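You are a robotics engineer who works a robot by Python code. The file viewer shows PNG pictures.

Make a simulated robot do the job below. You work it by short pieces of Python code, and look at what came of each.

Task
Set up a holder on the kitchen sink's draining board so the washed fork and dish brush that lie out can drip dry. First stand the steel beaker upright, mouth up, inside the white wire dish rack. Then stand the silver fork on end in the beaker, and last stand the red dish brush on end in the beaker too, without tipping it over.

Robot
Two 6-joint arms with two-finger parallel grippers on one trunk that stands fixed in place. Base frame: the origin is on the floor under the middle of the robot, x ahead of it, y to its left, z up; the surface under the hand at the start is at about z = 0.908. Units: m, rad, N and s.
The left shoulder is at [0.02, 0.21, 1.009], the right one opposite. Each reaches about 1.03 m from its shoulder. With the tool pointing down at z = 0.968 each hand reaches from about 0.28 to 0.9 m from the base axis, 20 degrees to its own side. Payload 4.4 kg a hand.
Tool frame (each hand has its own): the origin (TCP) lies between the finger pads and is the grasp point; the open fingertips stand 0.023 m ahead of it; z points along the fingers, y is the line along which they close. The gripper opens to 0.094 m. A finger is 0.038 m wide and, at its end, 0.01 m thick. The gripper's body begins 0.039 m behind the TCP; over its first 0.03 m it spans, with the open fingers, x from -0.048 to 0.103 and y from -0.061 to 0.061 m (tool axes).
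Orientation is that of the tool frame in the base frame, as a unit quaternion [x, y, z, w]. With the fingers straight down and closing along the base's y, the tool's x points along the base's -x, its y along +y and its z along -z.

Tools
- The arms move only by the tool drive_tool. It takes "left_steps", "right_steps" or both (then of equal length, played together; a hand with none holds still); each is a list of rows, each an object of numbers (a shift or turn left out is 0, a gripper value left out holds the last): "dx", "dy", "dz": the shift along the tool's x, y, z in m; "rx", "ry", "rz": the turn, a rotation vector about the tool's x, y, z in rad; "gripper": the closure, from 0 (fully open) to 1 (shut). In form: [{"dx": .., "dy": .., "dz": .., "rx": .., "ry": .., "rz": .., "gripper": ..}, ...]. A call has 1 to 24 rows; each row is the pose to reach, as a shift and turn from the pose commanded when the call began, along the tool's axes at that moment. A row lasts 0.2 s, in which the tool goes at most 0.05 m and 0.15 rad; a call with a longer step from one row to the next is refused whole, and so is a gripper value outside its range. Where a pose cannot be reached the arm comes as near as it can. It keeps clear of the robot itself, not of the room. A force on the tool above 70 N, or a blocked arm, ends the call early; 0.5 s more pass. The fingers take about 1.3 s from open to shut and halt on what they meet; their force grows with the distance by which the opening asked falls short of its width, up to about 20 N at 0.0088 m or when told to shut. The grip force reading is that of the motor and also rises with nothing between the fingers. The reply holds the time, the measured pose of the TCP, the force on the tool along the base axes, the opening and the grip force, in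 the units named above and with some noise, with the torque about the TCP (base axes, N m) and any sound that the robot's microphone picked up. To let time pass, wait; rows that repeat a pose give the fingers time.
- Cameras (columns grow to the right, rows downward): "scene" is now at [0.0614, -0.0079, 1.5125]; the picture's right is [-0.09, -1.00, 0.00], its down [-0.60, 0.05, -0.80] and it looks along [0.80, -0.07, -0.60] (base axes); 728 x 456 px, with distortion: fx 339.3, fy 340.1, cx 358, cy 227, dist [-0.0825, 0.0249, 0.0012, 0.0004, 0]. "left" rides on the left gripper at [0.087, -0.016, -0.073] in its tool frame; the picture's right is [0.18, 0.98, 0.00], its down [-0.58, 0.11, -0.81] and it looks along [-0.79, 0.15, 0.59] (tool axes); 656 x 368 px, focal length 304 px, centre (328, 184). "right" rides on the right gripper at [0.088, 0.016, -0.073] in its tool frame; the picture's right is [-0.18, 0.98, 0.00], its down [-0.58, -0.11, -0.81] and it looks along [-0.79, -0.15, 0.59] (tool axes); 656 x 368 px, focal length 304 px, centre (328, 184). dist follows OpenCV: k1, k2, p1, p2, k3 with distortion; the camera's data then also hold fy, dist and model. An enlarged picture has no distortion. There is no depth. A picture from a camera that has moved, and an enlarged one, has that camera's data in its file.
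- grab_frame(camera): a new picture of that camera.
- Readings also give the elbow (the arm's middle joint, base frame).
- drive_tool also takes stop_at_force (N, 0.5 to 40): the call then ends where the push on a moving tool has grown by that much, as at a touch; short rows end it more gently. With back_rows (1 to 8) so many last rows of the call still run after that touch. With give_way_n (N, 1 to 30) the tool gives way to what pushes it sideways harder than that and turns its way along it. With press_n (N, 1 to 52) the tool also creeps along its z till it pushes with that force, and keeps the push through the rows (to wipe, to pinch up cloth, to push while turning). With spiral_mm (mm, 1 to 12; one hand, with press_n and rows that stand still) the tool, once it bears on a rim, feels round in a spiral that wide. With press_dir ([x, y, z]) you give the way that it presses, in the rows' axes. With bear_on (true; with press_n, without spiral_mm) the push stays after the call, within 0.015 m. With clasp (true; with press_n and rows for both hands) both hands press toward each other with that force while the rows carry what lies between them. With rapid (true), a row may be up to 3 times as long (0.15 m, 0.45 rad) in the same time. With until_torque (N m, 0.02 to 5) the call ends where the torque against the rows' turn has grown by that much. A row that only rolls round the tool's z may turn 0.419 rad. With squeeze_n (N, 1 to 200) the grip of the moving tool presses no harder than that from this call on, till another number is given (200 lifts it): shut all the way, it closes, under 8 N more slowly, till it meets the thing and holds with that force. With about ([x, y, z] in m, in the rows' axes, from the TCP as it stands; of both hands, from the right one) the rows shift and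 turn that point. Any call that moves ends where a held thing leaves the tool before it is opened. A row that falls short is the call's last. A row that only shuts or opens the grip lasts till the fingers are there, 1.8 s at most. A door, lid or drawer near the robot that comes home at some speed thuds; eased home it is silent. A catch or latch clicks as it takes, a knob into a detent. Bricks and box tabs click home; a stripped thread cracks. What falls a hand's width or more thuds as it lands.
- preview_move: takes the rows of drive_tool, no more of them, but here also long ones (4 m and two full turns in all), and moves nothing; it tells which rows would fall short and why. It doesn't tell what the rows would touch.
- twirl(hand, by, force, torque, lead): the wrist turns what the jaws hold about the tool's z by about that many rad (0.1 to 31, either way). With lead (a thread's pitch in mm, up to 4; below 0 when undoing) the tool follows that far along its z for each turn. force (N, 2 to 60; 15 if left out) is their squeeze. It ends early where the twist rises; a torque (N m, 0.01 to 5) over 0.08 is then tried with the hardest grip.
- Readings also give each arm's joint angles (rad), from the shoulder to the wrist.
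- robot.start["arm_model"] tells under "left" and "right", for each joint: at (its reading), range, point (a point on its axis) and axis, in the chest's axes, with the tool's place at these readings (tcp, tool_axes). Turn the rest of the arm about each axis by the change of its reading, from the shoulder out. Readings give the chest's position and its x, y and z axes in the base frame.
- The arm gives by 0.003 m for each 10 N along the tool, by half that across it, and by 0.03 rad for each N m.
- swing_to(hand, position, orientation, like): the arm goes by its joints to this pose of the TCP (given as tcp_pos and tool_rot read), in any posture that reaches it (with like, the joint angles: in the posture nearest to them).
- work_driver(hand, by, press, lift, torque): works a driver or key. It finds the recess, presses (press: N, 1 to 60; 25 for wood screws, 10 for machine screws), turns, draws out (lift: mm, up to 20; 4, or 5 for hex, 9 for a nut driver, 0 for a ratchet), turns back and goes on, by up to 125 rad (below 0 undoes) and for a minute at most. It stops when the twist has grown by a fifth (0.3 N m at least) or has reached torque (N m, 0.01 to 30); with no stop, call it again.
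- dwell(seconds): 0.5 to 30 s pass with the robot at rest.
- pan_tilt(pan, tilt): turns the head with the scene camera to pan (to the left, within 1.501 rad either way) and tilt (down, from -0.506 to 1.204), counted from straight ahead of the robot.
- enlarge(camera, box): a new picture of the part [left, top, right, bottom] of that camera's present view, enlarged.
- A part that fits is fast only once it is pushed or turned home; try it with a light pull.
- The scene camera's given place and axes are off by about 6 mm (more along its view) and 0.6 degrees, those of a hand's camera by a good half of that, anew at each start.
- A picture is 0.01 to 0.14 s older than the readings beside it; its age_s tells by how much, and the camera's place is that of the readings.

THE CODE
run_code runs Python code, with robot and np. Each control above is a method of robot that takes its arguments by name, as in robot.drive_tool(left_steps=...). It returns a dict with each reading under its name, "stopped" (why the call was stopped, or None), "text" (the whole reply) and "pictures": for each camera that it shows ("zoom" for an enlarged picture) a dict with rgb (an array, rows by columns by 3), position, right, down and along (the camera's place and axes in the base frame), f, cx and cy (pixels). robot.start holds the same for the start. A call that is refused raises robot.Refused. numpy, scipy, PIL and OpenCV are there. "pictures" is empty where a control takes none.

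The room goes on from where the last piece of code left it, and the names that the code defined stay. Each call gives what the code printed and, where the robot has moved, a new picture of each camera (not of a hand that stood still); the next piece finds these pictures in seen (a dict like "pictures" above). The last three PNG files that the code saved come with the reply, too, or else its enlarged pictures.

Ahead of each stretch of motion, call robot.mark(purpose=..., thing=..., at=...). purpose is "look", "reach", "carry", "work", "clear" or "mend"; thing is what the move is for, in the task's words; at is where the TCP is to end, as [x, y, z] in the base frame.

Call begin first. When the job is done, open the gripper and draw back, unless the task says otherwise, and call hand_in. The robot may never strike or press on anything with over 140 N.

Request:
begin()

```text
The code runs in /workdir/runs/start0.
time_s: 0.0
left_tcp_pos: [0.637, 0.1117, 1.1855]
left_tool_rot: [0.117, 0.993, 0.0, 0.0]
left_ft_force: [-0.7, 0.0, -0.2]
left_ft_torque: [-0.02, 0.01, 0.01]
left_width: 0.0936
left_grasp_force: 0.0
left_joint angles: [-0.436, 0.557, 0.0, 1.389, -0.323, 1.36, 0.297]
left_elbow: [0.2763, 0.2242, 1.4018]
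right_tcp_pos: [0.6022, -0.3694, 1.2195]
right_tool_rot: [0.117, 0.993, 0.0, 0.0]
right_ft_force: [0.3, -0.2, 0.3]
right_ft_torque: [0.0, -0.01, -0.01]
right_width: 0.0941
right_grasp_force: 0.0
right_joint angles: [-0.084, 0.36, 0.0, 1.396, -0.353, 1.424, 0.379]
right_elbow: [0.2233, -0.34, 1.413]
chest position: [0.0017, -0.0002, 1.0093]
chest axes: [[1.0, 0.0, 0.0], [0.0, 1.0, 0.0], [0.0, 0.0, 1.0]]
head pan, tilt: [-0.086, 0.641]
at 0 s; pictures: scene, right, left
```

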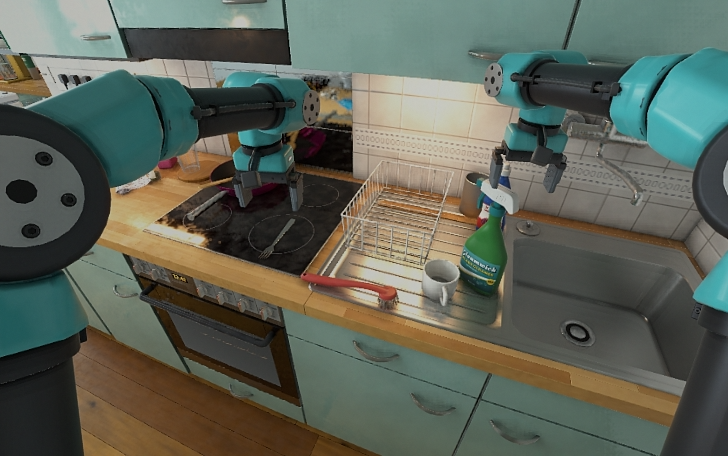

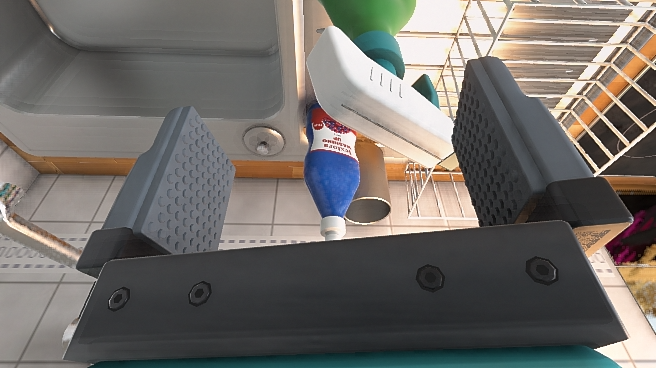

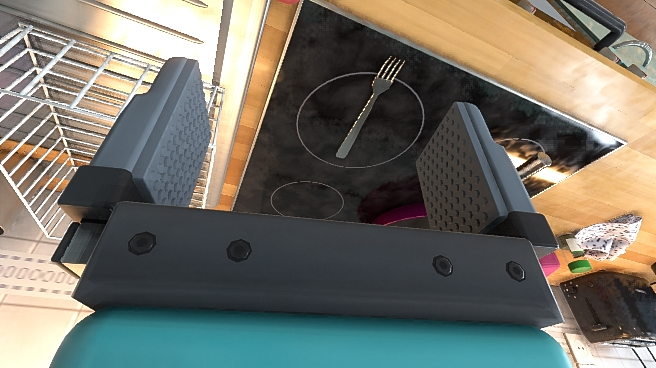

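```python
import cv2, json
from PIL import Image
print(robot.start.keys())
for k,v in robot.start['pictures'].items():
    print(k,{a:b for a,b in v.items() if a!='rgb'})
print(robot.start['arm_model'])
r1=robot.enlarge(camera='scene',box=[320,140,540,320])
r2=robot.enlarge(camera='scene',box=[430,150,530,240])
r3=robot.enlarge(camera='scene',box=[240,200,420,320])
for r in (r1,r2,r3):
    z=r['pictures']['zoom']; print({a:b for a,b in z.items() if a!='rgb'}, z['rgb'].shape)
```

```text
dict_keys(['stopped', 'text', 'time_s', 'left_tcp_pos', 'left_tool_rot', 'left_ft_force', 'left_ft_torque', 'left_width', 'left_grasp_force', 'left_joint angles', 'left_elbow', 'right_tcp_pos', 'right_tool_rot', 'right_ft_force', 'right_ft_torque', 'right_width', 'right_grasp_force', 'right_joint angles', 'right_elbow', 'chest position', 'chest axes', 'head pan, tilt', 'pictures', 'arm_model'])
scene {'position': array([ 0.0614, -0.0079,  1.5125]), 'right': array([-0.0861, -0.9963,  0.    ]), 'down': array([-0.5955,  0.0515, -0.8017]), 'along': array([ 0.7987, -0.0691, -0.5977]), 'f': 339.3, 'cx': 358.0, 'cy': 227.0, 'fy': 340.1, 'dist': array([-0.0825,  0.0249,  0.0012,  0.0004,  0.    ]), 'model': 'radial', 'age_s': 0.102}
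right {'position': array([ 0.523 , -0.3318,  1.2907]), 'right': array([ 4.072e-01,  9.133e-01, -1.000e-04]), 'down': array([ 0.5394, -0.2404,  0.807 ]), 'along': array([ 0.737 , -0.3287, -0.5905]), 'f': 303.5, 'cx': 328.0, 'cy': 184.0, 'age_s': 0.08}
left {'position': array([0.5485, 0.1141, 1.2575]), 'right': array([ 4.850e-02,  9.989e-01, -7.000e-04]), 'down': array([ 0.5913, -0.0282,  0.806 ]), 'along': array([ 0.805 , -0.0395, -0.5919]), 'f': 303.5, 'cx': 328.0, 'cy': 184.0, 'age_s': 0.08}
{'left': {'at': [-0.43633, 0.55659, 0.0, 1.38998, -0.32341, 1.35926, 0.29601], 'range': [[-2.25147, 2.25147], [-1.46608, 2.05949], [0.0, 0.0], [0.03491, 2.56563], [-2.86234, 2.86234], [-2.00713, 2.00713], [-3.00197, 3.00197]], 'point': [[0.02, 0.1484, -0.1677], [0.02, 0.2096, 0.0], [0.0872, 0.221, 0.1226], [0.2755, 0.2265, 0.3934], [0.389, 0.1749, 0.4066], [0.6372, 0.1111, 0.3537], [0.6372, 0.1111, 0.2837]], 'axis': [[0.0, 0.3429, 0.9394], [0.4225, 0.8514, -0.3108], [0.0, 0.0, 0.0], [0.4225, 0.8514, -0.3108], [-0.8431, 0.4951, 0.2099], [0.5063, 0.8623, 0.0], [0.0, 0.0001, 1.0]], 'slides': [False, False, False, False, False, False, False], 'tcp': [0.6372, 0.1111, 0.1767], 'tool_axes': [[-0.9725, 0.2328, 0.0], [0.2328, 0.9725, -0.0001], [0.0, -0.0001, -1.0]]}, 'right': {'at': [-0.08412, 0.36041, 0.0, 1.39644, -0.35256, 1.42489, 0.37804], 'range': [[-2.25147, 2.25147], [-1.46608, 2.05949], [0.0, 0.0], [0.03491, 2.56563], [-2.86234, 2.86234], [-2.00713, 2.00713], [-3.00197, 3.00197]], 'point': [[0.02, -0.1484, -0.1677], [0.02, -0.2096, 0.0], [0.0693, -0.2507, 0.1247], [0.2225, -0.3387, 0.4033], [0.3462, -0.3352, 0.4242], [0.6029, -0.3696, 0.3876], [0.6029, -0.3696, 0.3176]], 'axis': [[0.0, 0.3429, -0.9394], [-0.084, 0.936, 0.3417], [0.0, 0.0, 0.0], [-0.084, 0.936, 0.3417], [0.9793, 0.141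, -0.1454], [-0.1425, 0.9898, 0.0], [0.0, 0.0, -1.0]], 'slides': [False, False, False, False, False, False, False], 'tcp': [0.6029, -0.3696, 0.2106], 'tool_axes': [[-0.9725, 0.2329, 0.0], [0.2329, 0.9725, 0.0], [0.0, 0.0, -1.0]]}}
{'position': array([ 0.0614, -0.0079,  1.5125]), 'right': array([-0.0861, -0.9963,  0.    ]), 'down': array([-0.5955,  0.0515, -0.8017]), 'along': array([ 0.7987, -0.0691, -0.5977]), 'f': 833.2, 'cx': 181.2, 'cy': 219.5, 'age_s': 0.102} (453, 728, 3)
{'position': array([ 0.0614, -0.0079,  1.5125]), 'right': array([-0.0861, -0.9963,  0.    ]), 'down': array([-0.5955,  0.0515, -0.8017]), 'along': array([ 0.7987, -0.0691, -0.5977]), 'f': 1672.8, 'cx': -248.5, 'cy': 388.6, 'age_s': 0.102} (453, 728, 3)
{'position': array([ 0.0614, -0.0079,  1.5125]), 'right': array([-0.0861, -0.9963,  0.    ]), 'down': array([-0.5955,  0.0515, -0.8017]), 'along': array([ 0.7987, -0.0691, -0.5977]), 'f': 1266.9, 'cx': 470.9, 'cy': 101.8, 'age_s': 0.102} (453, 728, 3)
at 0 s; pictures: 002_zoom.png, 003_zoom.png, 004_zoom.png
```

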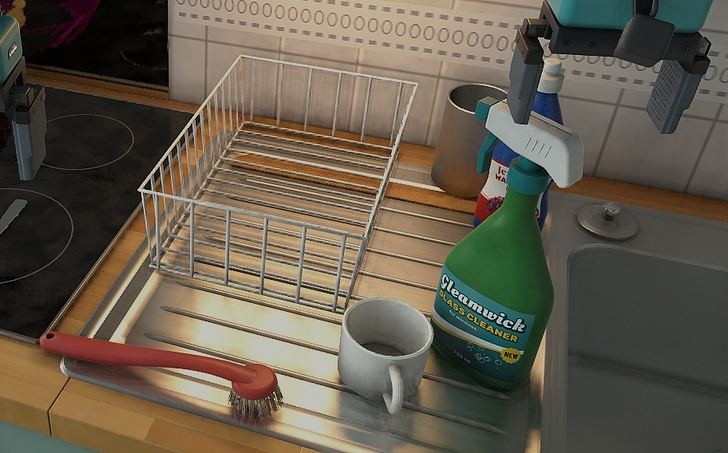

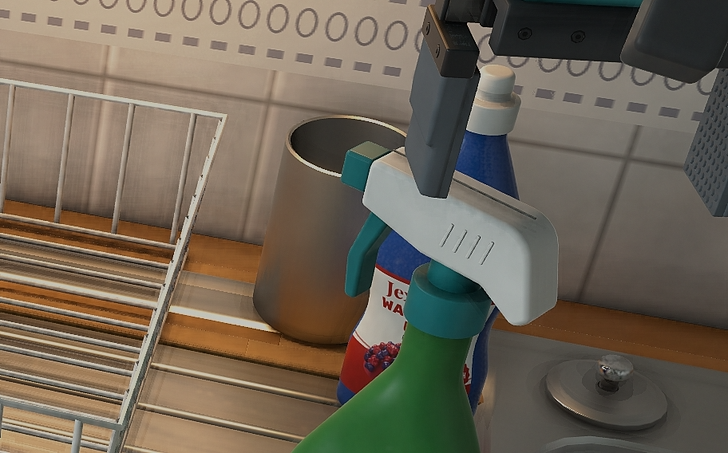

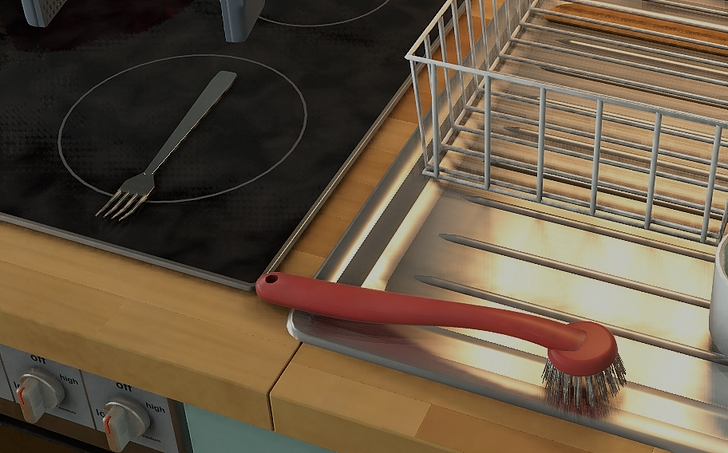

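```python
from scipy.spatial.transform import Rotation as Rot
np.set_printoptions(precision=4,suppress=True)
def ray(p,u,v):
    if 'dist' in p and p['dist'] is not None and np.any(np.array(p['dist'])!=0):
        K=np.array([[p['f'],0,p['cx']],[0,p.get('fy',p['f']),p['cy']],[0,0,1]])
        x,y=cv2.undistortPoints(np.array([[[u,v]]],float),K,np.array(p['dist']))[0,0]
    else:
        x=(u-p['cx'])/p['f']; y=(v-p['cy'])/p.get('fy',p['f'])
    d=np.array(p['along'])+x*np.array(p['right'])+y*np.array(p['down'])
    return np.array(p['position']),d/np.linalg.norm(d)
def onz(p,u,v,z):
    o,d=ray(p,u,v); return o+d*(z-o[2])/d[2]
def tri(*obs):
    A=np.zeros((3,3));b=np.zeros(3);rs=[]
    for p,u,v in obs:
        o,d=ray(p,u,v);M=np.eye(3)-np.outer(d,d);A+=M;b+=M@o;rs.append((o,M))
    X=np.linalg.solve(A,b)
    return X,[round(float(np.linalg.norm(M@(X-o))),4) for o,M in rs]
def proj(p,X):
    X=np.atleast_2d(X)-np.array(p['position'])
    c=np.stack([X@np.array(p['right']),X@np.array(p['down']),X@np.array(p['along'])],1)
    if 'dist' in p and p['dist'] is not None and np.any(np.array(p['dist'])!=0):
        K=np.array([[p['f'],0,p['cx']],[0,p.get('fy',p['f']),p['cy']],[0,0,1]])
        return cv2.projectPoints(c,np.zeros(3),np.zeros(3),K,np.array(p['dist']))[0][:,0]
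    return np.stack([p['cx']+p['f']*c[:,0]/c[:,2],p['cy']+p.get('fy',p['f'])*c[:,1]/c[:,2]],1)
def zoom(cam,box):
    return robot.enlarge(camera=cam,box=box)['pictures']['zoom']
S1,S2,S3=[r['pictures']['zoom'] for r in (r1,r2,r3)]
R1=zoom('right',[280,90,500,250])
L1=zoom('left',[280,40,460,180])
L2=zoom('left',[0,0,260,250])
P0=robot.start['pictures']
```

```text
at 0 s; pictures: 005_zoom.png, 006_zoom.png, 007_zoom.png
```

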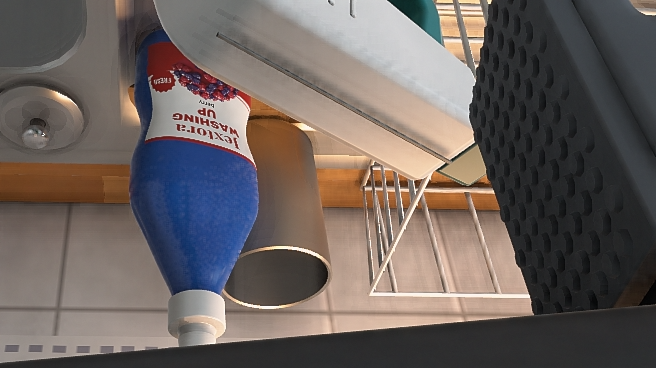

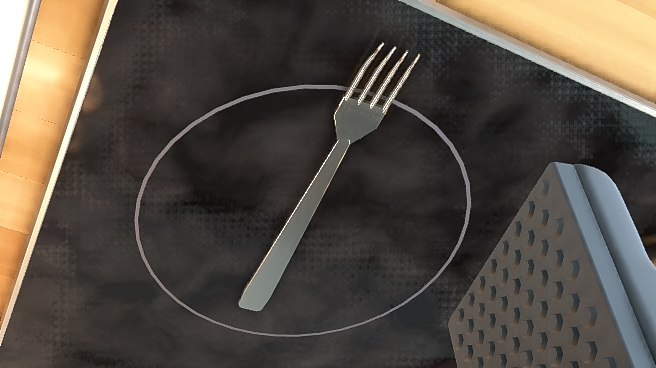

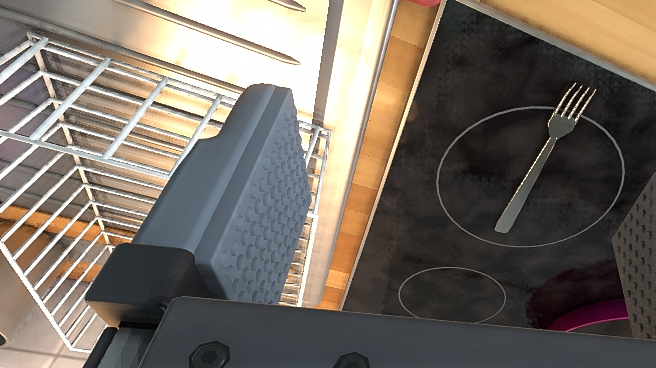

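```python
print('fork handle end',tri((S3,228,72),(L1,250,308)))
print('fork tips mid',tri((S3,112,217),(L1,400,49)))
print('fork neck',tri((S3,148,174),(L1,344,142)))
print('rack back right top',tri((S2,226,116),(R1,371,294)), tri((S1,417,83),(R1,371,294)))
print('rack back right bot',tri((S2,180,250),(R1,366,188)))
print('plug',tri((S2,615,366),(R1,36,135)))
print('blue cap',tri((S2,497,70),(R1,197,346)))
print('rack front left top',tri((S3,407,57),(P0['left'],0,0)) )
for n,(u,v) in dict(FLt=(139,189),FRt=(364,236),BRt=(417,83),BLt=(241,55)).items():
    print(n,onz(S1,u,v,1.02))
for n,(u,v) in dict(FLb=(151,266),FRb=(345,310),BLb=(243,123),BRb=(393,151)).items():
    print(n,onz(S1,u,v,0.92))
print('beaker rim', tri((S2,354,148),(R1,277,277)))
print('beaker left rim S2 (287,142), R1(330,272)', tri((S2,287,142),(R1,331,272)))
print('sprayer nozzle',tri((S2,367,152),(R1,463,170)))
```

```text
fork handle end (array([0.9658, 0.1197, 0.8858]), [0.0053, 0.0053])
fork tips mid (array([0.7762, 0.1943, 0.8891]), [0.0003, 0.0003])
fork neck (array([0.8392, 0.1749, 0.8773]), [0.0028, 0.0028])
rack back right top (array([ 0.9937, -0.3913,  1.0215]), [0.0078, 0.0078]) (array([ 0.9964, -0.3916,  1.0206]), [0.0073, 0.0073])
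rack back right bot (array([ 1.0178, -0.3843,  0.9059]), [0.0076, 0.0076])
plug (array([ 0.8583, -0.6169,  0.8993]), [0.0013, 0.0013])
blue cap (array([ 0.812 , -0.4556,  1.135 ]), [0.0043, 0.0043])
rack front left top (array([ 0.5976, -0.0181,  1.1356]), [0.0063, 0.0063])
FLt [ 0.7762 -0.0257  1.02  ]
FRt [ 0.6779 -0.238   1.02  ]
BRt [ 0.9822 -0.3875  1.02  ]
BLt [ 1.0814 -0.1769  1.02  ]
FLb [ 0.7702 -0.0357  0.92  ]
FRb [ 0.6819 -0.2323  0.92  ]
BLb [ 1.0722 -0.1827  0.92  ]
BRb [ 0.9814 -0.3718  0.92  ]
beaker rim (array([ 0.9235, -0.4442,  1.0334]), [0.0073, 0.0073])
beaker left rim S2 (287,142), R1(330,272) (array([ 0.9377, -0.4089,  1.0308]), [0.0067, 0.0067])
sprayer nozzle (array([ 0.6753, -0.3241,  1.1699]), [0.006, 0.006])
at 0 s; pictures: none, as the robot has not moved
```

```python
S4=zoom('scene',[260,0,620,200])
S5=zoom('scene',[335,155,460,275])
R2=zoom('right',[400,0,656,230])
```

```text
at 0 s; pictures: 008_zoom.png, 009_zoom.png, 010_zoom.png
```

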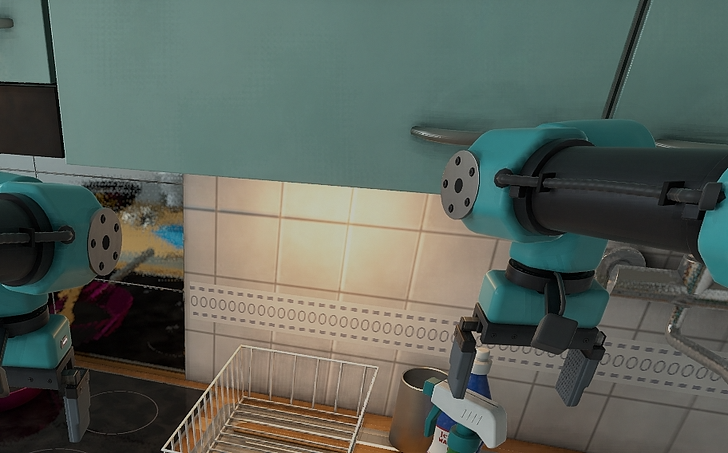

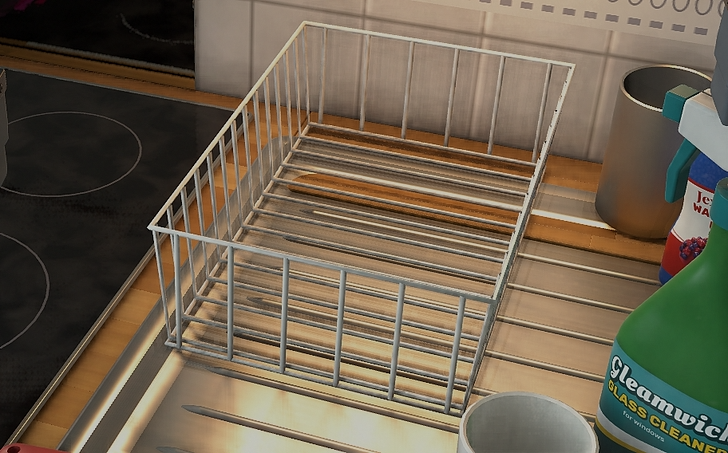

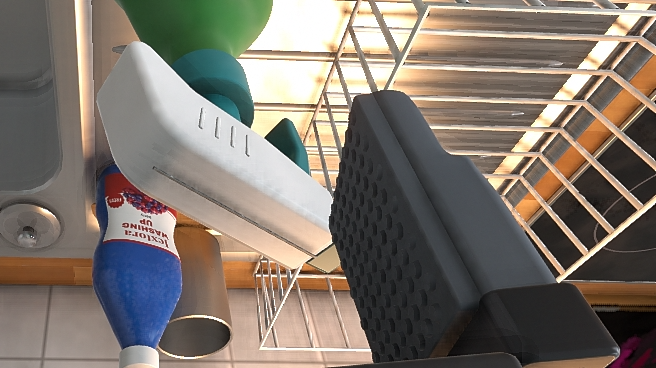

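```python
def pose(r,h): return np.array(r[h+'_tcp_pos']),Rot.from_quat(r[h+'_tool_rot'])
def draw(p,pts,name,col=(255,0,0),lines=None,scale=1):
    im=np.ascontiguousarray(p['rgb']).copy()
    if scale!=1: im=cv2.resize(im,None,fx=scale,fy=scale,interpolation=cv2.INTER_CUBIC)
    if pts is not None and len(pts):
        for u,v in proj(p,np.array(pts)):
            cv2.circle(im,(int(round((u+.5)*scale-.5)),int(round((v+.5)*scale-.5))),2,col,-1)
    for L in (lines or []):
        uv=(proj(p,np.array(L))+.5)*scale-.5
        cv2.polylines(im,[np.round(uv*16).astype(np.int32)],False,(0,255,0),1,cv2.LINE_AA,4)
    Image.fromarray(im).save(name)
S6=zoom('scene',[225,160,315,220]); S7=zoom('scene',[480,140,575,200])
for h,Z in (('left',S6),('right',S7)):
    p,R=pose(robot.start,h)
    pts=[p+R.apply([sx*0.012,sy*y,0.023]) for sx in(-1,1) for sy in(-1,1) for y in (0.047,0.057)]
    draw(Z,pts,f'f_{h}.png',scale=1.5)
    print(proj(Z,pts)*1.5)
```

```text
[[854.1615 422.4622]
 [909.3165 426.8978]
 [345.1542 381.5274]
 [291.9897 377.2519]
 [813.175  495.6856]
 [869.8834 500.3867]
 [290.1132 452.3234]
 [235.5101 447.7967]]
[[705.1906 464.6595]
 [764.5218 468.7011]
 [157.8715 427.3765]
 [100.7292 423.484 ]
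 [745.9624 531.4192]
 [807.1638 535.7086]
 [181.7092 491.873 ]
 [122.832  487.7465]]
at 0 s; pictures: f_left.png, f_right.png
```

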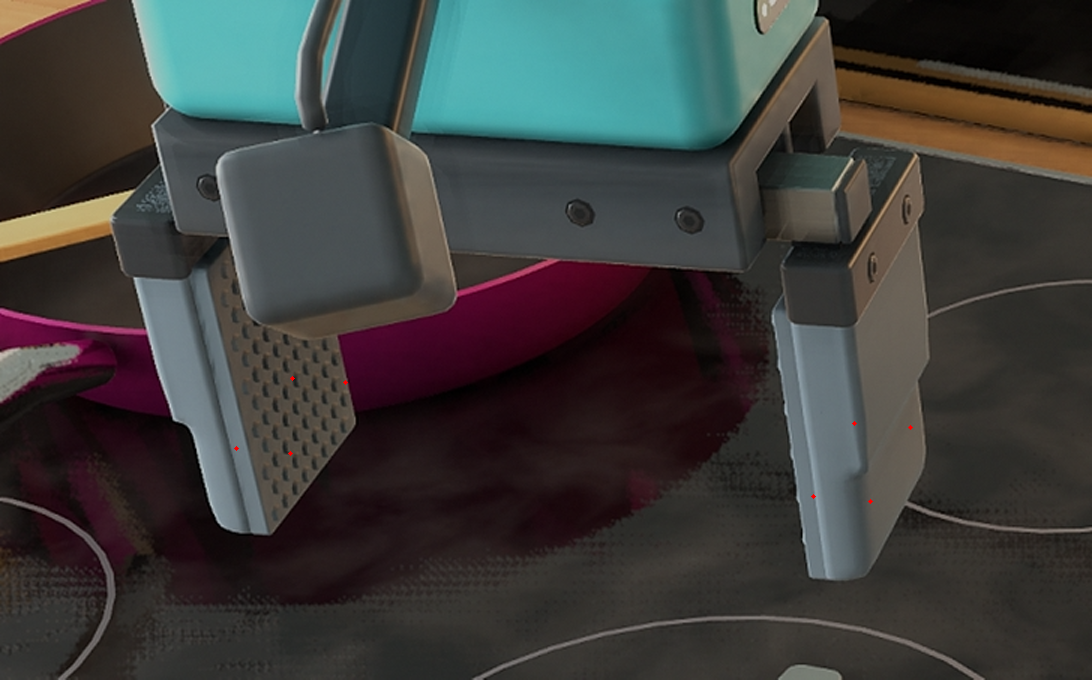

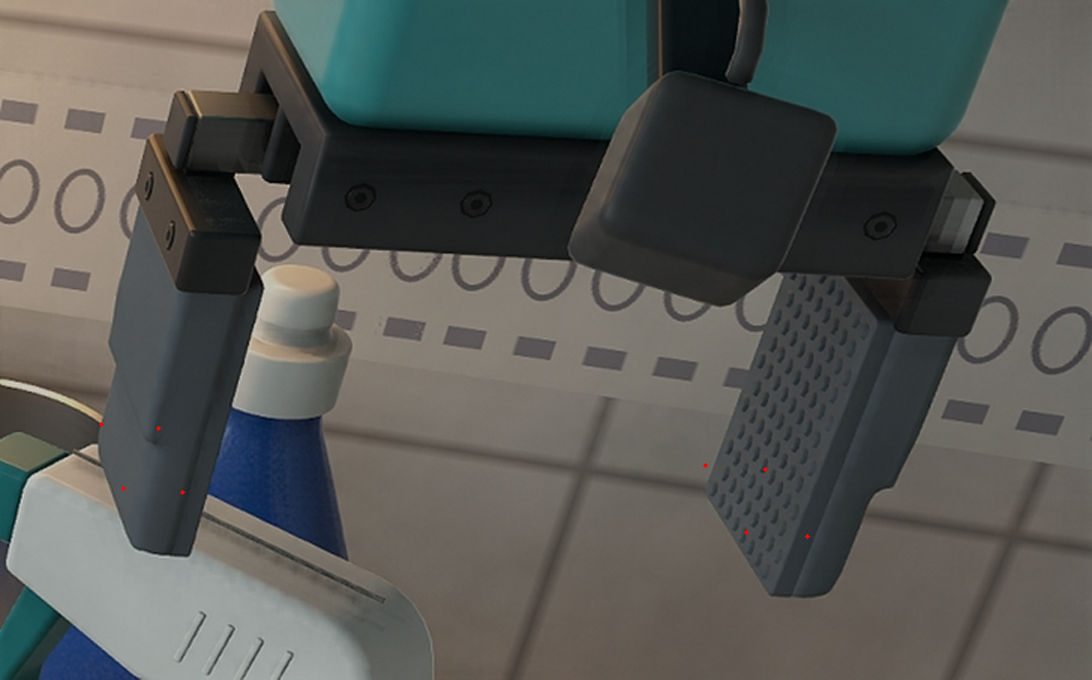

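```python
for h in ('left','right'):
    p,R=pose(robot.start,h)
    Z=zoom(h,[100,30,560,290])
    globals()['F_'+h]=Z
    pts=[p+R.apply([sx*0.018,sy*y,0.023]) for sx in(-1,1) for sy in(-1,1) for y in (0.047,)]
    draw(Z,pts,f'f_{h}.png',scale=2)
    print((proj(Z,pts)+.5)*2-.5)
```

```text
[[ 347.8377  316.2426]
 [ 909.697   387.2383]
 [ 320.3713  114.7697]
 [1018.6121  226.0023]]
[[389.1352 385.7784]
 [955.7677 314.9532]
 [278.6007 222.79  ]
 [984.5138 111.089 ]]
at 0 s; pictures: f_left.png, f_right.png
```

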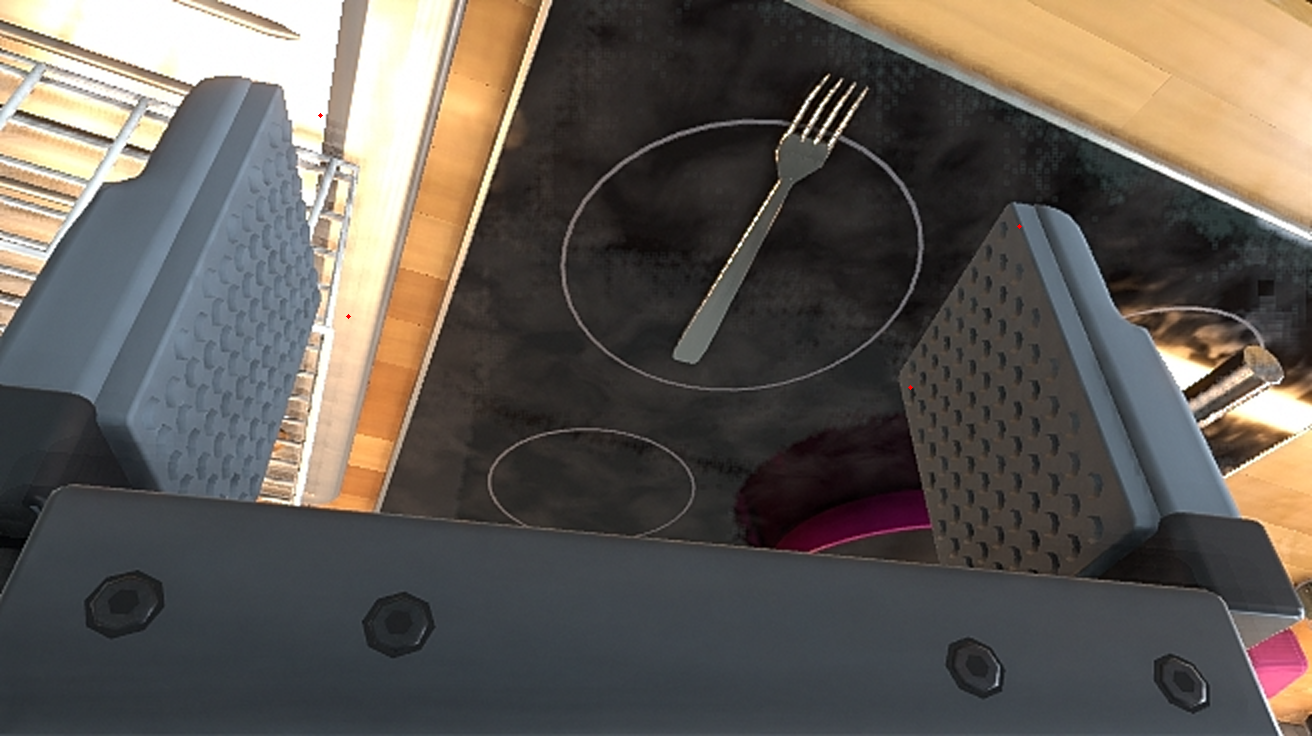

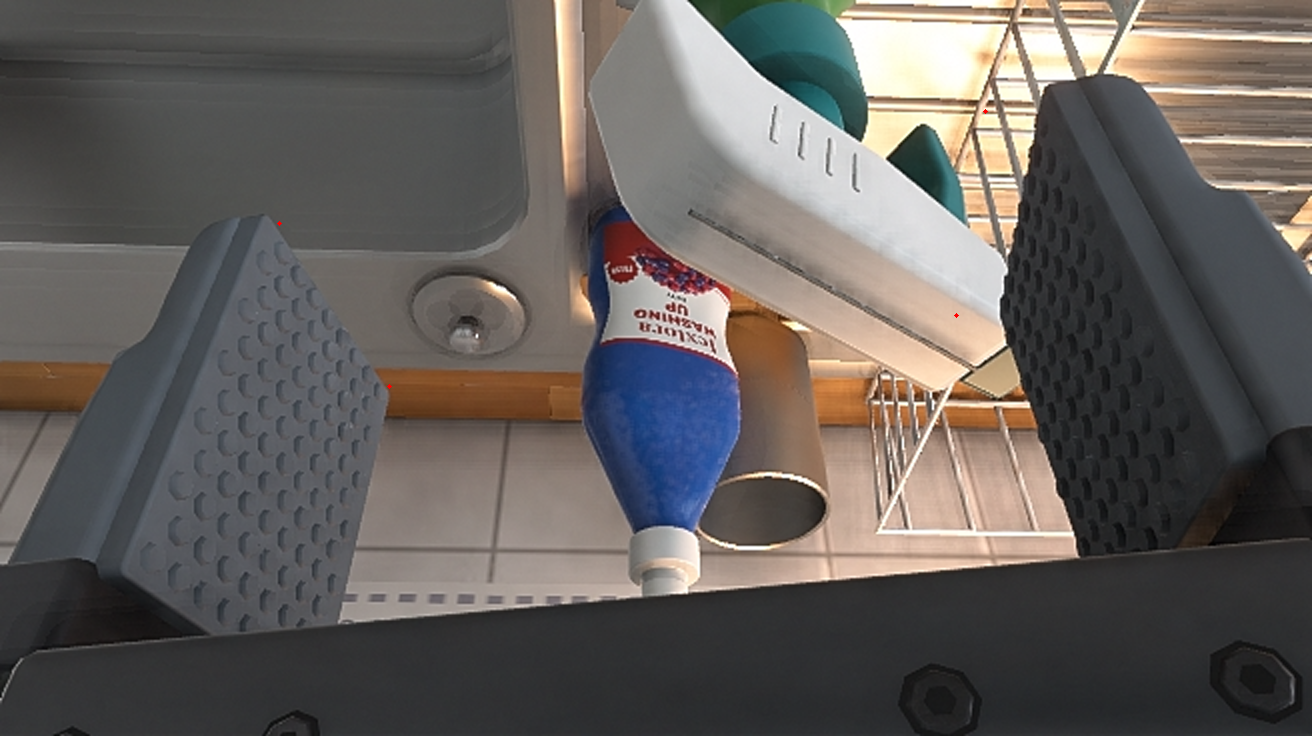

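```python
from scipy.optimize import least_squares
COR={'scene':np.zeros(6),'left':np.zeros(6),'right':np.zeros(6)}
def fix(p,cam,c=None):
    c=COR[cam] if c is None else c
    M=np.stack([p['right'],p['down'],p['along']],1)
    M2=M@Rot.from_rotvec(c[3:]).as_matrix()
    q=dict(p); q['position']=np.array(p['position'])+M@c[:3]
    q['right'],q['down'],q['along']=M2[:,0],M2[:,1],M2[:,2]
    return q
def us(u,v,s): return ((u+.5)/s-.5,(v+.5)/s-.5)
pl,Rl=pose(robot.start,'left'); pr,Rr=pose(robot.start,'right')
FING=[('left',F_left,pl,Rl,-1,-1,us(320,298,2)),('left',F_left,pl,Rl,-1,1,us(899,375,2)),('left',F_left,pl,Rl,1,-1,us(280,86,2)),('left',F_left,pl,Rl,1,1,us(1011,203,2)),
('right',F_right,pr,Rr,-1,-1,us(388,392,2)),('right',F_right,pr,Rr,-1,1,us(1001,305,2)),('right',F_right,pr,Rr,1,-1,us(266,214,2)),('right',F_right,pr,Rr,1,1,us(1044,85,2)),
('scene',S6,pl,Rl,1,1,us(270,533,1.5)),('scene',S6,pl,Rl,-1,1,us(355,424,1.5)),('scene',S6,pl,Rl,1,-1,us(808,577,1.5)),
('scene',S7,pr,Rr,1,1,us(191,556,1.5)),('scene',S7,pr,Rr,1,-1,us(769,596,1.5)),('scene',S7,pr,Rr,-1,-1,us(707,495,1.5))]
PTS={'fh':[('scene',S3,228,72),('left',L1,250,308)],
'ft':[('scene',S3,112,217),('left',L1,400,49)],
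'fn':[('scene',S3,148,174),('left',L1,344,142)],
'BRt':[('scene',S2,226,116),('right',R1,371,294),('left',L2,71,350)],
'BRb':[('scene',S2,180,250),('right',R1,366,188)],
'plug':[('scene',S2,615,366),('right',R1,36,135)],
'FLb':[('scene',S3,423,172),('left',L2,330,131)],
'FRb':[('scene',S5,461,413),('left',L2,30,36)],
'rib1':[('scene',S3,440,236),('left',L2,299,64)],
'rib2':[('scene',S3,416,277),('left',L2,305,10)],
}
def run_ba(PTS,ZC={},verbose=True):
    names=list(PTS)
    X0=[tri(*[(fix(p,c),u,v) for c,p,u,v in PTS[n]])[0] for n in names]
    def res(x):
        C={'scene':x[0:6],'left':x[6:12],'right':x[12:18]}; w,zt,ho=x[18:21]
        r=[]
        for c,(sp,sr) in dict(scene=(0.005,0.007),left=(0.003,0.004),right=(0.003,0.004)).items():
            r+=list(C[c][:3]/sp)+list(C[c][3:]/sr)
        r+=[(w-0.019)/0.001,(zt-0.023)/0.001,(ho-0.047)/0.001]
        for c,p,pp,R,sx,sy,uv in FING:
            X=pp+R.apply([sx*w,sy*ho,zt]); q=fix(p,c,C[c])
            dist=np.linalg.norm(X-q['position'])
            r+=list((proj(q,X)[0]-uv)/p['f']*dist/(0.001 if c=='scene' else 0.0006))
        for i,n in enumerate(names):
            X=x[21+3*i:24+3*i]
            for c,p,u,v in PTS[n]:
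                q=fix(p,c,C[c]); dist=np.linalg.norm(X-q['position'])
                r+=list((proj(q,X)[0]-[u,v])/p['f']*dist/0.0012)
            if n in ZC: r.append((X[2]-ZC[n][0])/ZC[n][1])
        return np.array(r)
    x0=np.r_[COR['scene'],COR['left'],COR['right'],0.019,0.023,0.047,np.ravel(X0)]
    s=least_squares(res,x0,loss='soft_l1',x_scale=0.005)
    x=s.x
    COR.update(scene=x[0:6],left=x[6:12],right=x[12:18])
    if verbose:
        print(COR,x[18:21],s.cost)
        for i,n in enumerate(names): print(n,x[21+3*i:24+3*i],tri(*[(fix(p,c),u,v) for c,p,u,v in PTS[n]])[1])
    return {n:x[21+3*i:24+3*i] for i,n in enumerate(names)}
W=run_ba(PTS)
```

```text
{'scene': array([-0.0005, -0.0029,  0.0019,  0.0108, -0.0004,  0.004 ]), 'left': array([ 0.0031,  0.0026,  0.0021,  0.0011, -0.0015,  0.0008]), 'right': array([-0.003 , -0.0005,  0.0079, -0.0002,  0.0011,  0.0041])} [0.0183 0.0229 0.0478] 9.01920047727303
fh [0.9366 0.1181 0.9197] [0.0001, 0.0001]
ft [0.7596 0.1885 0.9219] [0.0011, 0.0011]
fn [0.815  0.1694 0.9146] [0.0003, 0.0003]
BRt [ 1.0107 -0.397   1.0192] [0.0005, 0.0002, 0.0004]
BRb [ 1.0209 -0.3861  0.912 ] [0.0001, 0.0001]
plug [ 0.824  -0.586   0.9399] [0.0005, 0.0005]
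FLb [ 0.7959 -0.0344  0.9163] [0.0002, 0.0002]
FRb [ 0.7014 -0.2337  0.9154] [0.0002, 0.0002]
rib1 [ 0.7386 -0.0434  0.9042] [0.0005, 0.0005]
rib2 [ 0.6984 -0.0237  0.9036] [0.0001, 0.0001]
at 0 s; pictures: none, as the robot has not moved
```

```python
def T(*obs): return tri(*[(fix(p,c),u,v) for c,p,u,v in obs])
def Z(c,p,u,v,z): return onz(fix(p,c),u,v,z)
# beaker rim fit
rimS=[(287,142),(300,124),(325,116),(360,117),(390,125),(297,160),(320,171),(338,176)]
rimR=[(331,270),(322,256),(300,248),(275,247),(250,251),(325,286),(305,300),(275,308),(245,306),(228,297)]
def resb(x):
    r=[]
    for c,p,L in(('scene',S2,rimS),('right',R1,rimR)):
        for u,v in L:
            X=Z(c,p,u,v,x[2]); r.append(np.hypot(*(X[:2]-x[:2]))-x[3])
    return r
s=least_squares(resb,[0.93,-0.44,1.03,0.04]); print('beaker',s.x,np.round(s.fun,4))
B=s.x
for n,(u,v) in dict(FLt=(150,227),FRt=(496,301),BRt=(574,65),BLt=(304,22)).items():
    print(n,Z('scene',S5,u,v,1.019))
for n,(u,v) in dict(FLb=(165,345),FRb=(461,413),BLb=(308,124)).items():
    print(n,Z('scene',S5,u,v,0.914))
print('blue cap collar',T(('scene',S2,493,116),('right',R1,197,309)))
print('blue top', T(('scene',S2,497,72),('right',R1,197,350)))
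print('nozzle',T(('scene',S2,367,152),('right',R1,463,170)))
print('spray slot end',T(('scene',S2,537,216),('right',R1,218,35)))
print('wall base',[Z('right',R1,u,v,0.908) for u,v in [(0,201),(340,208),(500,210)]],[Z('scene',S5,u,v,0.908) for u,v in [(200,91),(590,162)]])
def circ(c,r,z,n=40): 
    a=np.linspace(0,2*np.pi,n); return np.stack([c[0]+r*np.cos(a),c[1]+r*np.sin(a),np.full(n,z)],1)
draw(fix(S2,'scene'),None,'a.png',lines=[circ(B,B[3],B[2]),circ(B,B[3],0.908)],scale=1.5)
draw(fix(R1,'right'),None,'b.png',lines=[circ(B,B[3],B[2]),circ(B,B[3],0.908)],scale=1.5)
```

```text
beaker [ 0.9403 -0.4535  1.0303  0.0415] [-0.001  -0.0014  0.0007  0.0012  0.0003  0.0015  0.0007  0.0002 -0.0003
  0.001   0.0005 -0.0006 -0.0009 -0.0014 -0.0008  0.0013  0.001  -0.0021]
FLt [ 0.7985 -0.0265  1.019 ]
FRt [ 0.6933 -0.243   1.019 ]
BRt [ 1.0105 -0.3969  1.019 ]
BLt [ 1.1166 -0.1811  1.019 ]
FLb [ 0.7967 -0.0341  0.914 ]
FRb [ 0.7034 -0.2346  0.914 ]
BLb [ 1.1154 -0.1888  0.914 ]
blue cap collar (array([ 0.8102, -0.457 ,  1.1174]), [0.0007, 0.0007])
blue top (array([ 0.8313, -0.4657,  1.1302]), [0.0008, 0.0008])
nozzle (array([ 0.6825, -0.3278,  1.1702]), [0.0001, 0.0001])
spray slot end (array([ 0.6104, -0.3669,  1.1779]), [0.0, 0.0])
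wall base [array([ 0.9101, -0.6873,  0.908 ]), array([ 1.0453, -0.4144,  0.908 ]), array([ 1.1084, -0.2827,  0.908 ])] [array([ 1.2026, -0.0925,  0.908 ]), array([ 1.0319, -0.4374,  0.908 ])]
at 0 s; pictures: a.png, b.png
```

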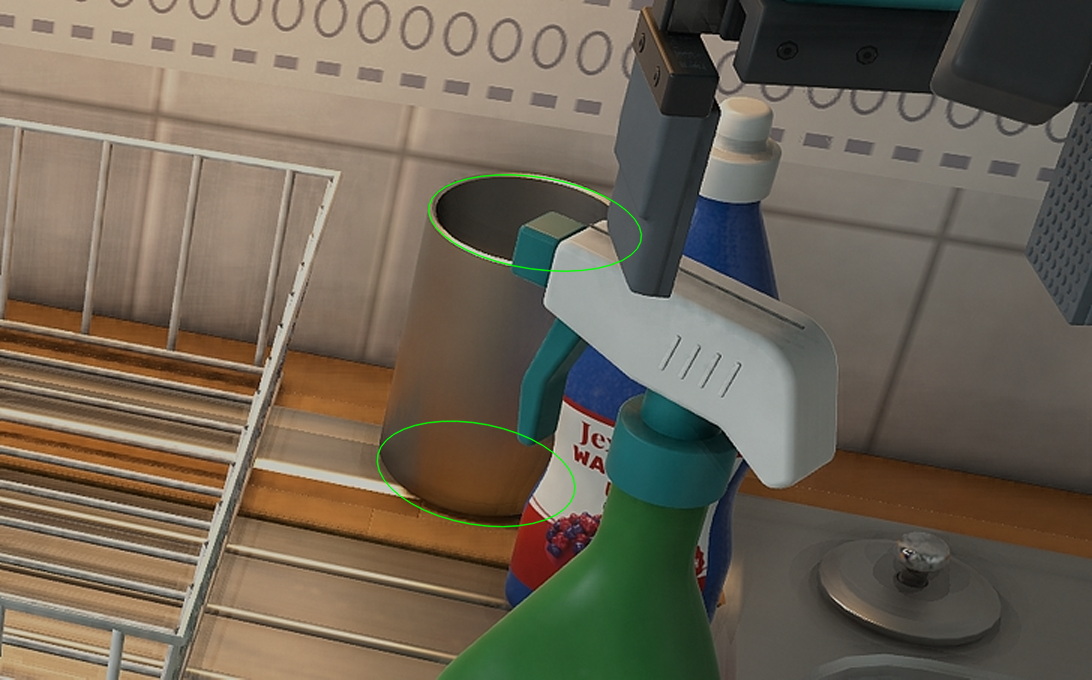

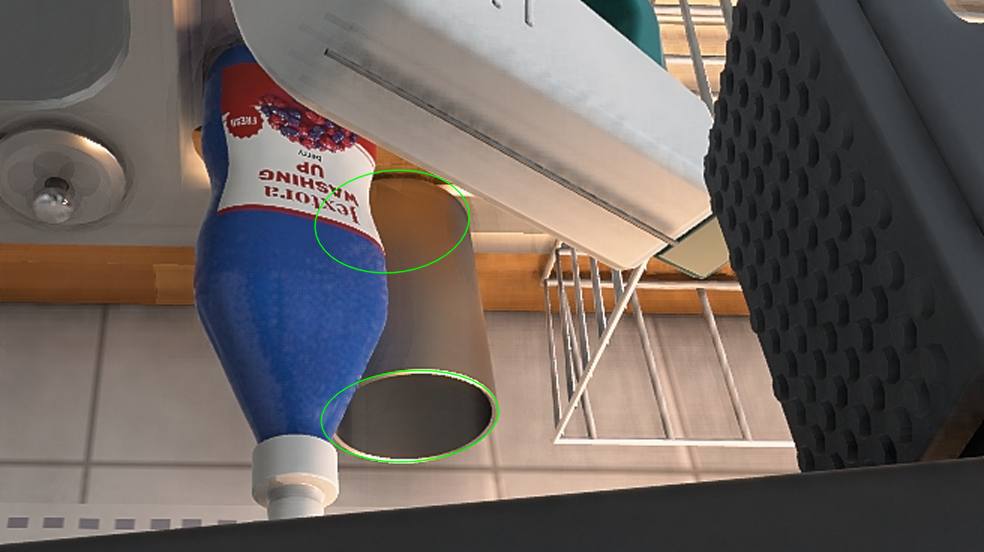

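```python
AM=robot.start['arm_model']; CH=np.array(robot.start['chest position'])
U=np.array([0.897,-0.441,0]);U/=np.linalg.norm(U);V=np.array([-U[1],U[0],0]);EZ=np.array([0,0,1.])
def uvz(X): X=np.array(X); return np.stack([X@U,X@V,X[...,2]],-1)
def xyz(u,v,z): return u*U+v*V+z*EZ
def rodr(a,t):
    K=np.array([[0,-a[2],a[1]],[a[2],0,-a[0]],[-a[1],a[0],0]]); return np.eye(3)+np.sin(t)*K+(1-np.cos(t))*K@K
ARM={}
for h in AM:
    m=AM[h]; ax=np.array(m['axis']); n=np.linalg.norm(ax,axis=1); n[n==0]=1
    Rt=Rot.from_matrix(np.array(m['tool_axes']).T).as_matrix()
    ARM[h]=dict(at=np.array(m['at']),ax=ax/n[:,None],pt=np.array(m['point'])+CH,tcp=np.array(m['tcp'])+CH,R=Rt,rng=np.array(m['range']))
def fk(h,q,full=False):
    a=ARM[h]; R=np.eye(3); t=np.zeros(3); Ts=[]
    for i in range(7):
        if i!=2:
            Ri=rodr(a['ax'][i],q[i]-a['at'][i]); ti=a['pt'][i]-Ri@a['pt'][i]
            t=R@ti+t; R=R@Ri
        Ts.append((R,t))
    p=R@a['tcp']+t; Rt=R@a['R']
    return (p,Rt,Ts) if full else (p,Rt)
IDX=[0,1,3,4,5,6]
def ik(h,p,R,q0,it=60):
    a=ARM[h]; q=np.array(q0,float)
    for k in range(it):
        pp,Rt,Ts=fk(h,q,True)
        e=np.r_[p-pp,0.3*Rot.from_matrix(R@Rt.T).as_rotvec()]
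        if np.linalg.norm(e)<1e-5: break
        J=np.zeros((6,6))
        for j,i in enumerate(IDX):
            Ri,ti=Ts[i]; w=Ri@a['ax'][i]; o=Ri@a['pt'][i]+ti
            J[:3,j]=np.cross(w,pp-o); J[3:,j]=0.3*w
        dq=J.T@np.linalg.solve(J@J.T+1e-5*np.eye(6),e)
        m=np.abs(dq).max()
        if m>0.3: dq*=0.3/m
        q[IDX]+=dq; q=np.clip(q,a['rng'][:,0],a['rng'][:,1])
    return q,np.linalg.norm(e)
def links(h,q):
    a=ARM[h]; p,Rt,Ts=fk(h,q,True)
    tf=lambda i,X: Ts[i][0]@X+Ts[i][1]
    sh=a['pt'][1]; el=a['pt'][3]; f0=a['pt'][4]; w=a['pt'][5]
    f1=f0+a['ax'][4]*((w-f0)@a['ax'][4])
    lat=(w-f1)/np.linalg.norm(w-f1)
    return dict(upper=(tf(1,sh),tf(1,el),0.06),elb=(tf(3,el),tf(3,f0),0.055),fore=(tf(4,f0),tf(4,f1),0.036),wrist=(tf(4,f1-lat*0.005),tf(4,w+lat*0.005),0.044),hand=(tf(5,w),p-Rt[:,2]*0.10,0.042))
for h in ARM: print(h,fk(h,robot.start[h+'_joint angles'])[0],links(h,robot.start[h+'_joint angles']))
S8=zoom('scene',[440,30,728,210]); S9=zoom('scene',[100,50,390,230])
def drawlinks(p,h,q,name,scale=1.5):
    L=[]
    for n,(a,b,r) in links(h,q).items():
        for t in np.linspace(0,1,4):
            c=a+(b-a)*t; d=c-p['position']; d/=np.linalg.norm(d); e1=np.cross(d,EZ); e1/=np.linalg.norm(e1); e2=np.cross(d,e1)
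            an=np.linspace(0,2*np.pi,30); 
            if (c-p['position'])@p['along']>0.15: L.append(c+r*(np.outer(np.cos(an),e1)+np.outer(np.sin(an),e2)))
    draw(p,None,name,lines=L,scale=scale)
drawlinks(fix(S8,'scene'),'right',robot.start['right_joint angles'],'a.png')
drawlinks(fix(S9,'scene'),'left',robot.start['left_joint angles'],'b.png')
o,d=ray(fix(S4,'scene'),65,164)
for u in (0.72,0.75,0.78,0.81): print(uvz(o+d*(u-o@U)/(d@U)))
o,d=ray(fix(S4,'scene'),185,176); print('wall pic',uvz(o+d*(1.119-o@U)/(d@U)))
o,d=ray(fix(S4,'scene'),440,194)
for u in (0.72,0.75,0.78,0.81): print(uvz(o+d*(u-o@U)/(d@U)))
```

```text
left [0.6391 0.111  1.186 ] {'upper': (array([0.0217, 0.2094, 1.0093]), array([0.2774, 0.2263, 1.4026]), 0.06), 'elb': (array([0.2774, 0.2263, 1.4026]), array([0.3909, 0.1747, 1.4158]), 0.055), 'fore': (array([0.3909, 0.1747, 1.4158]), array([0.6034, 0.0501, 1.3631]), 0.036), 'wrist': (array([0.6009, 0.0458, 1.3631]), array([0.6417, 0.1154, 1.363 ]), 0.044), 'hand': (array([0.6391, 0.111 , 1.363 ]), array([0.6391, 0.111 , 1.286 ]), 0.042)}
right [ 0.6047 -0.3701  1.2203] {'upper': (array([ 0.0217, -0.2098,  1.0093]), array([ 0.224 , -0.339 ,  1.4127]), 0.06), 'elb': (array([ 0.224 , -0.339 ,  1.4127]), array([ 0.3477, -0.3355,  1.4337]), 0.055), 'fore': (array([ 0.3477, -0.3355,  1.4337]), array([ 0.5944, -0.3001,  1.3972]), 0.036), 'wrist': (array([ 0.5937, -0.2952,  1.3972]), array([ 0.6051, -0.375 ,  1.3973]), 0.044), 'hand': (array([ 0.6044, -0.37  ,  1.3973]), array([ 0.6046, -0.37  ,  1.3203]), 0.042)}
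[0.72   0.4267 1.3726]
[0.75   0.4452 1.3662]
[0.78   0.4636 1.3598]
[0.81   0.4821 1.3534]
wall pic [1.119  0.4482 1.2835]
[0.72   0.039  1.3725]
[0.75   0.0398 1.3661]
[0.78   0.0406 1.3597]
[0.81   0.0414 1.3532]
at 0 s; pictures: a.png, b.png
```

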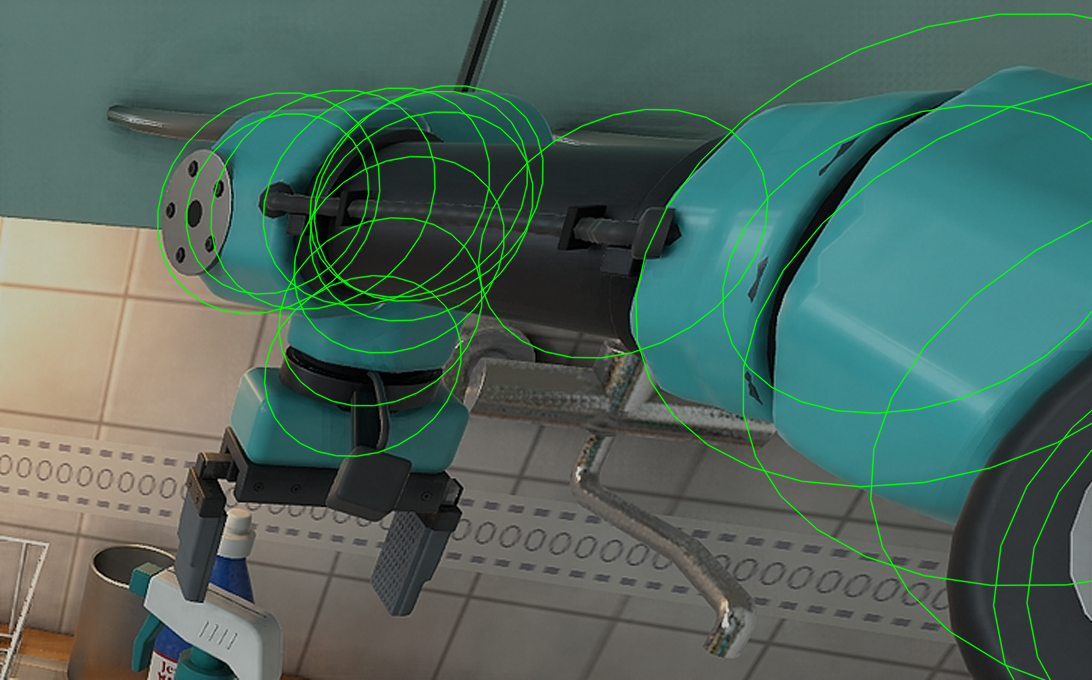

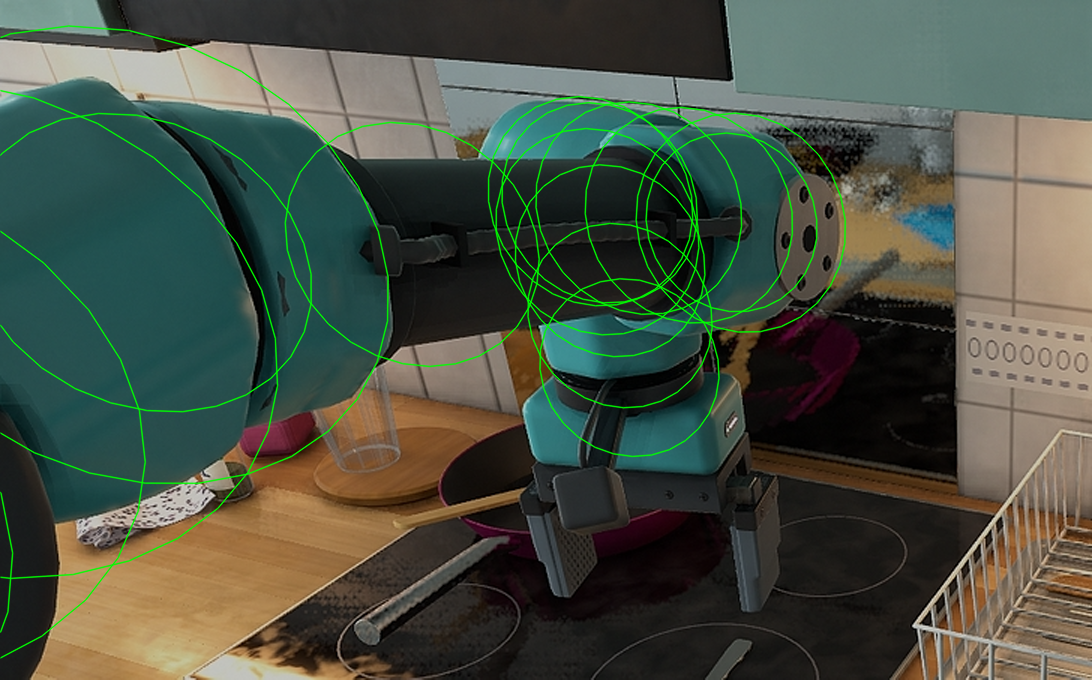

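```python
CH=np.array([0,0,1.009])
for h in AM:
    ARM[h]['pt']=np.array(AM[h]['point'])+CH; ARM[h]['tcp']=np.array(AM[h]['tcp'])+CH
print('collar',T(('scene',S2,448,300),('right',R2,212,84)))
print('spray head back',T(('scene',S2,556,315),('right',R2,98,92)), T(('scene',S2,515,324),('right',R2,135,42)))
print('spray base front', uvz(Z('scene',S1,490,389,0.905)), uvz(Z('scene',S1,436,345,0.905)),uvz(Z('scene',S1,532,375,0.905)))
print('mug', uvz(Z('scene',S1,387,328,0.985)), uvz(Z('scene',S1,380,398,0.905)))
print('blue base', uvz(Z('right',R1,155,30,0.905)), uvz(Z('scene',S2,345,405,0.905)))
def ellstack(c,prof,ang,n=28,dz=0.008):
    prof=np.array(prof); out=[]; a=np.linspace(0,2*np.pi,n)
    for z in np.arange(prof[0,0],prof[-1,0]+1e-6,dz).tolist()+[prof[-1,0]]:
        ra=np.interp(z,prof[:,0],prof[:,1]); rb=np.interp(z,prof[:,0],prof[:,2])
        x=ra*np.cos(a);y=rb*np.sin(a)
        out.append(np.stack([c[0]+x*np.cos(ang)-y*np.sin(ang),c[1]+x*np.sin(ang)+y*np.cos(ang),np.full(n,z)],1))
    return out
blue=ellstack((0.822,-0.462),[(0.905,0.04,0.028),(1.03,0.04,0.028),(1.05,0.036,0.027),(1.10,0.016,0.016),(1.118,0.016,0.016),(1.12,0.011,0.011),(1.137,0.011,0.011)],np.radians(64))
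spray=ellstack((0.636,-0.353),[(0.905,0.053,0.035),(1.03,0.056,0.037),(1.06,0.045,0.032),(1.10,0.02,0.02),(1.14,0.02,0.02)],np.radians(29))
head=ellstack((0.641,-0.351),[(1.13,0.06,0.02),(1.183,0.06,0.02)],np.radians(29))
draw(fix(S1,'scene'),None,'a.png',lines=blue[::3]+spray[::3]+head[::3],scale=1.5)
draw(fix(R2,'right'),None,'b.png',lines=blue[::3]+spray[::3]+head[::3],scale=1.5)
```

```text
collar (array([ 0.6221, -0.348 ,  1.1312]), [0.0008, 0.0008])
spray head back (array([ 0.607 , -0.3854,  1.1323]), [0.0009, 0.0009]) (array([ 0.5971, -0.365 ,  1.1347]), [0.0014, 0.0014])
spray base front [ 0.6862 -0.0552  0.905 ] [0.7288 0.0013 0.905 ] [ 0.7201 -0.0923  0.905 ]
mug [0.6474 0.0485 0.985 ] [0.6368 0.042  0.905 ]
blue base [ 0.9292 -0.0779  0.905 ] [ 0.9524 -0.019   0.905 ]
at 0 s; pictures: a.png, b.png
```

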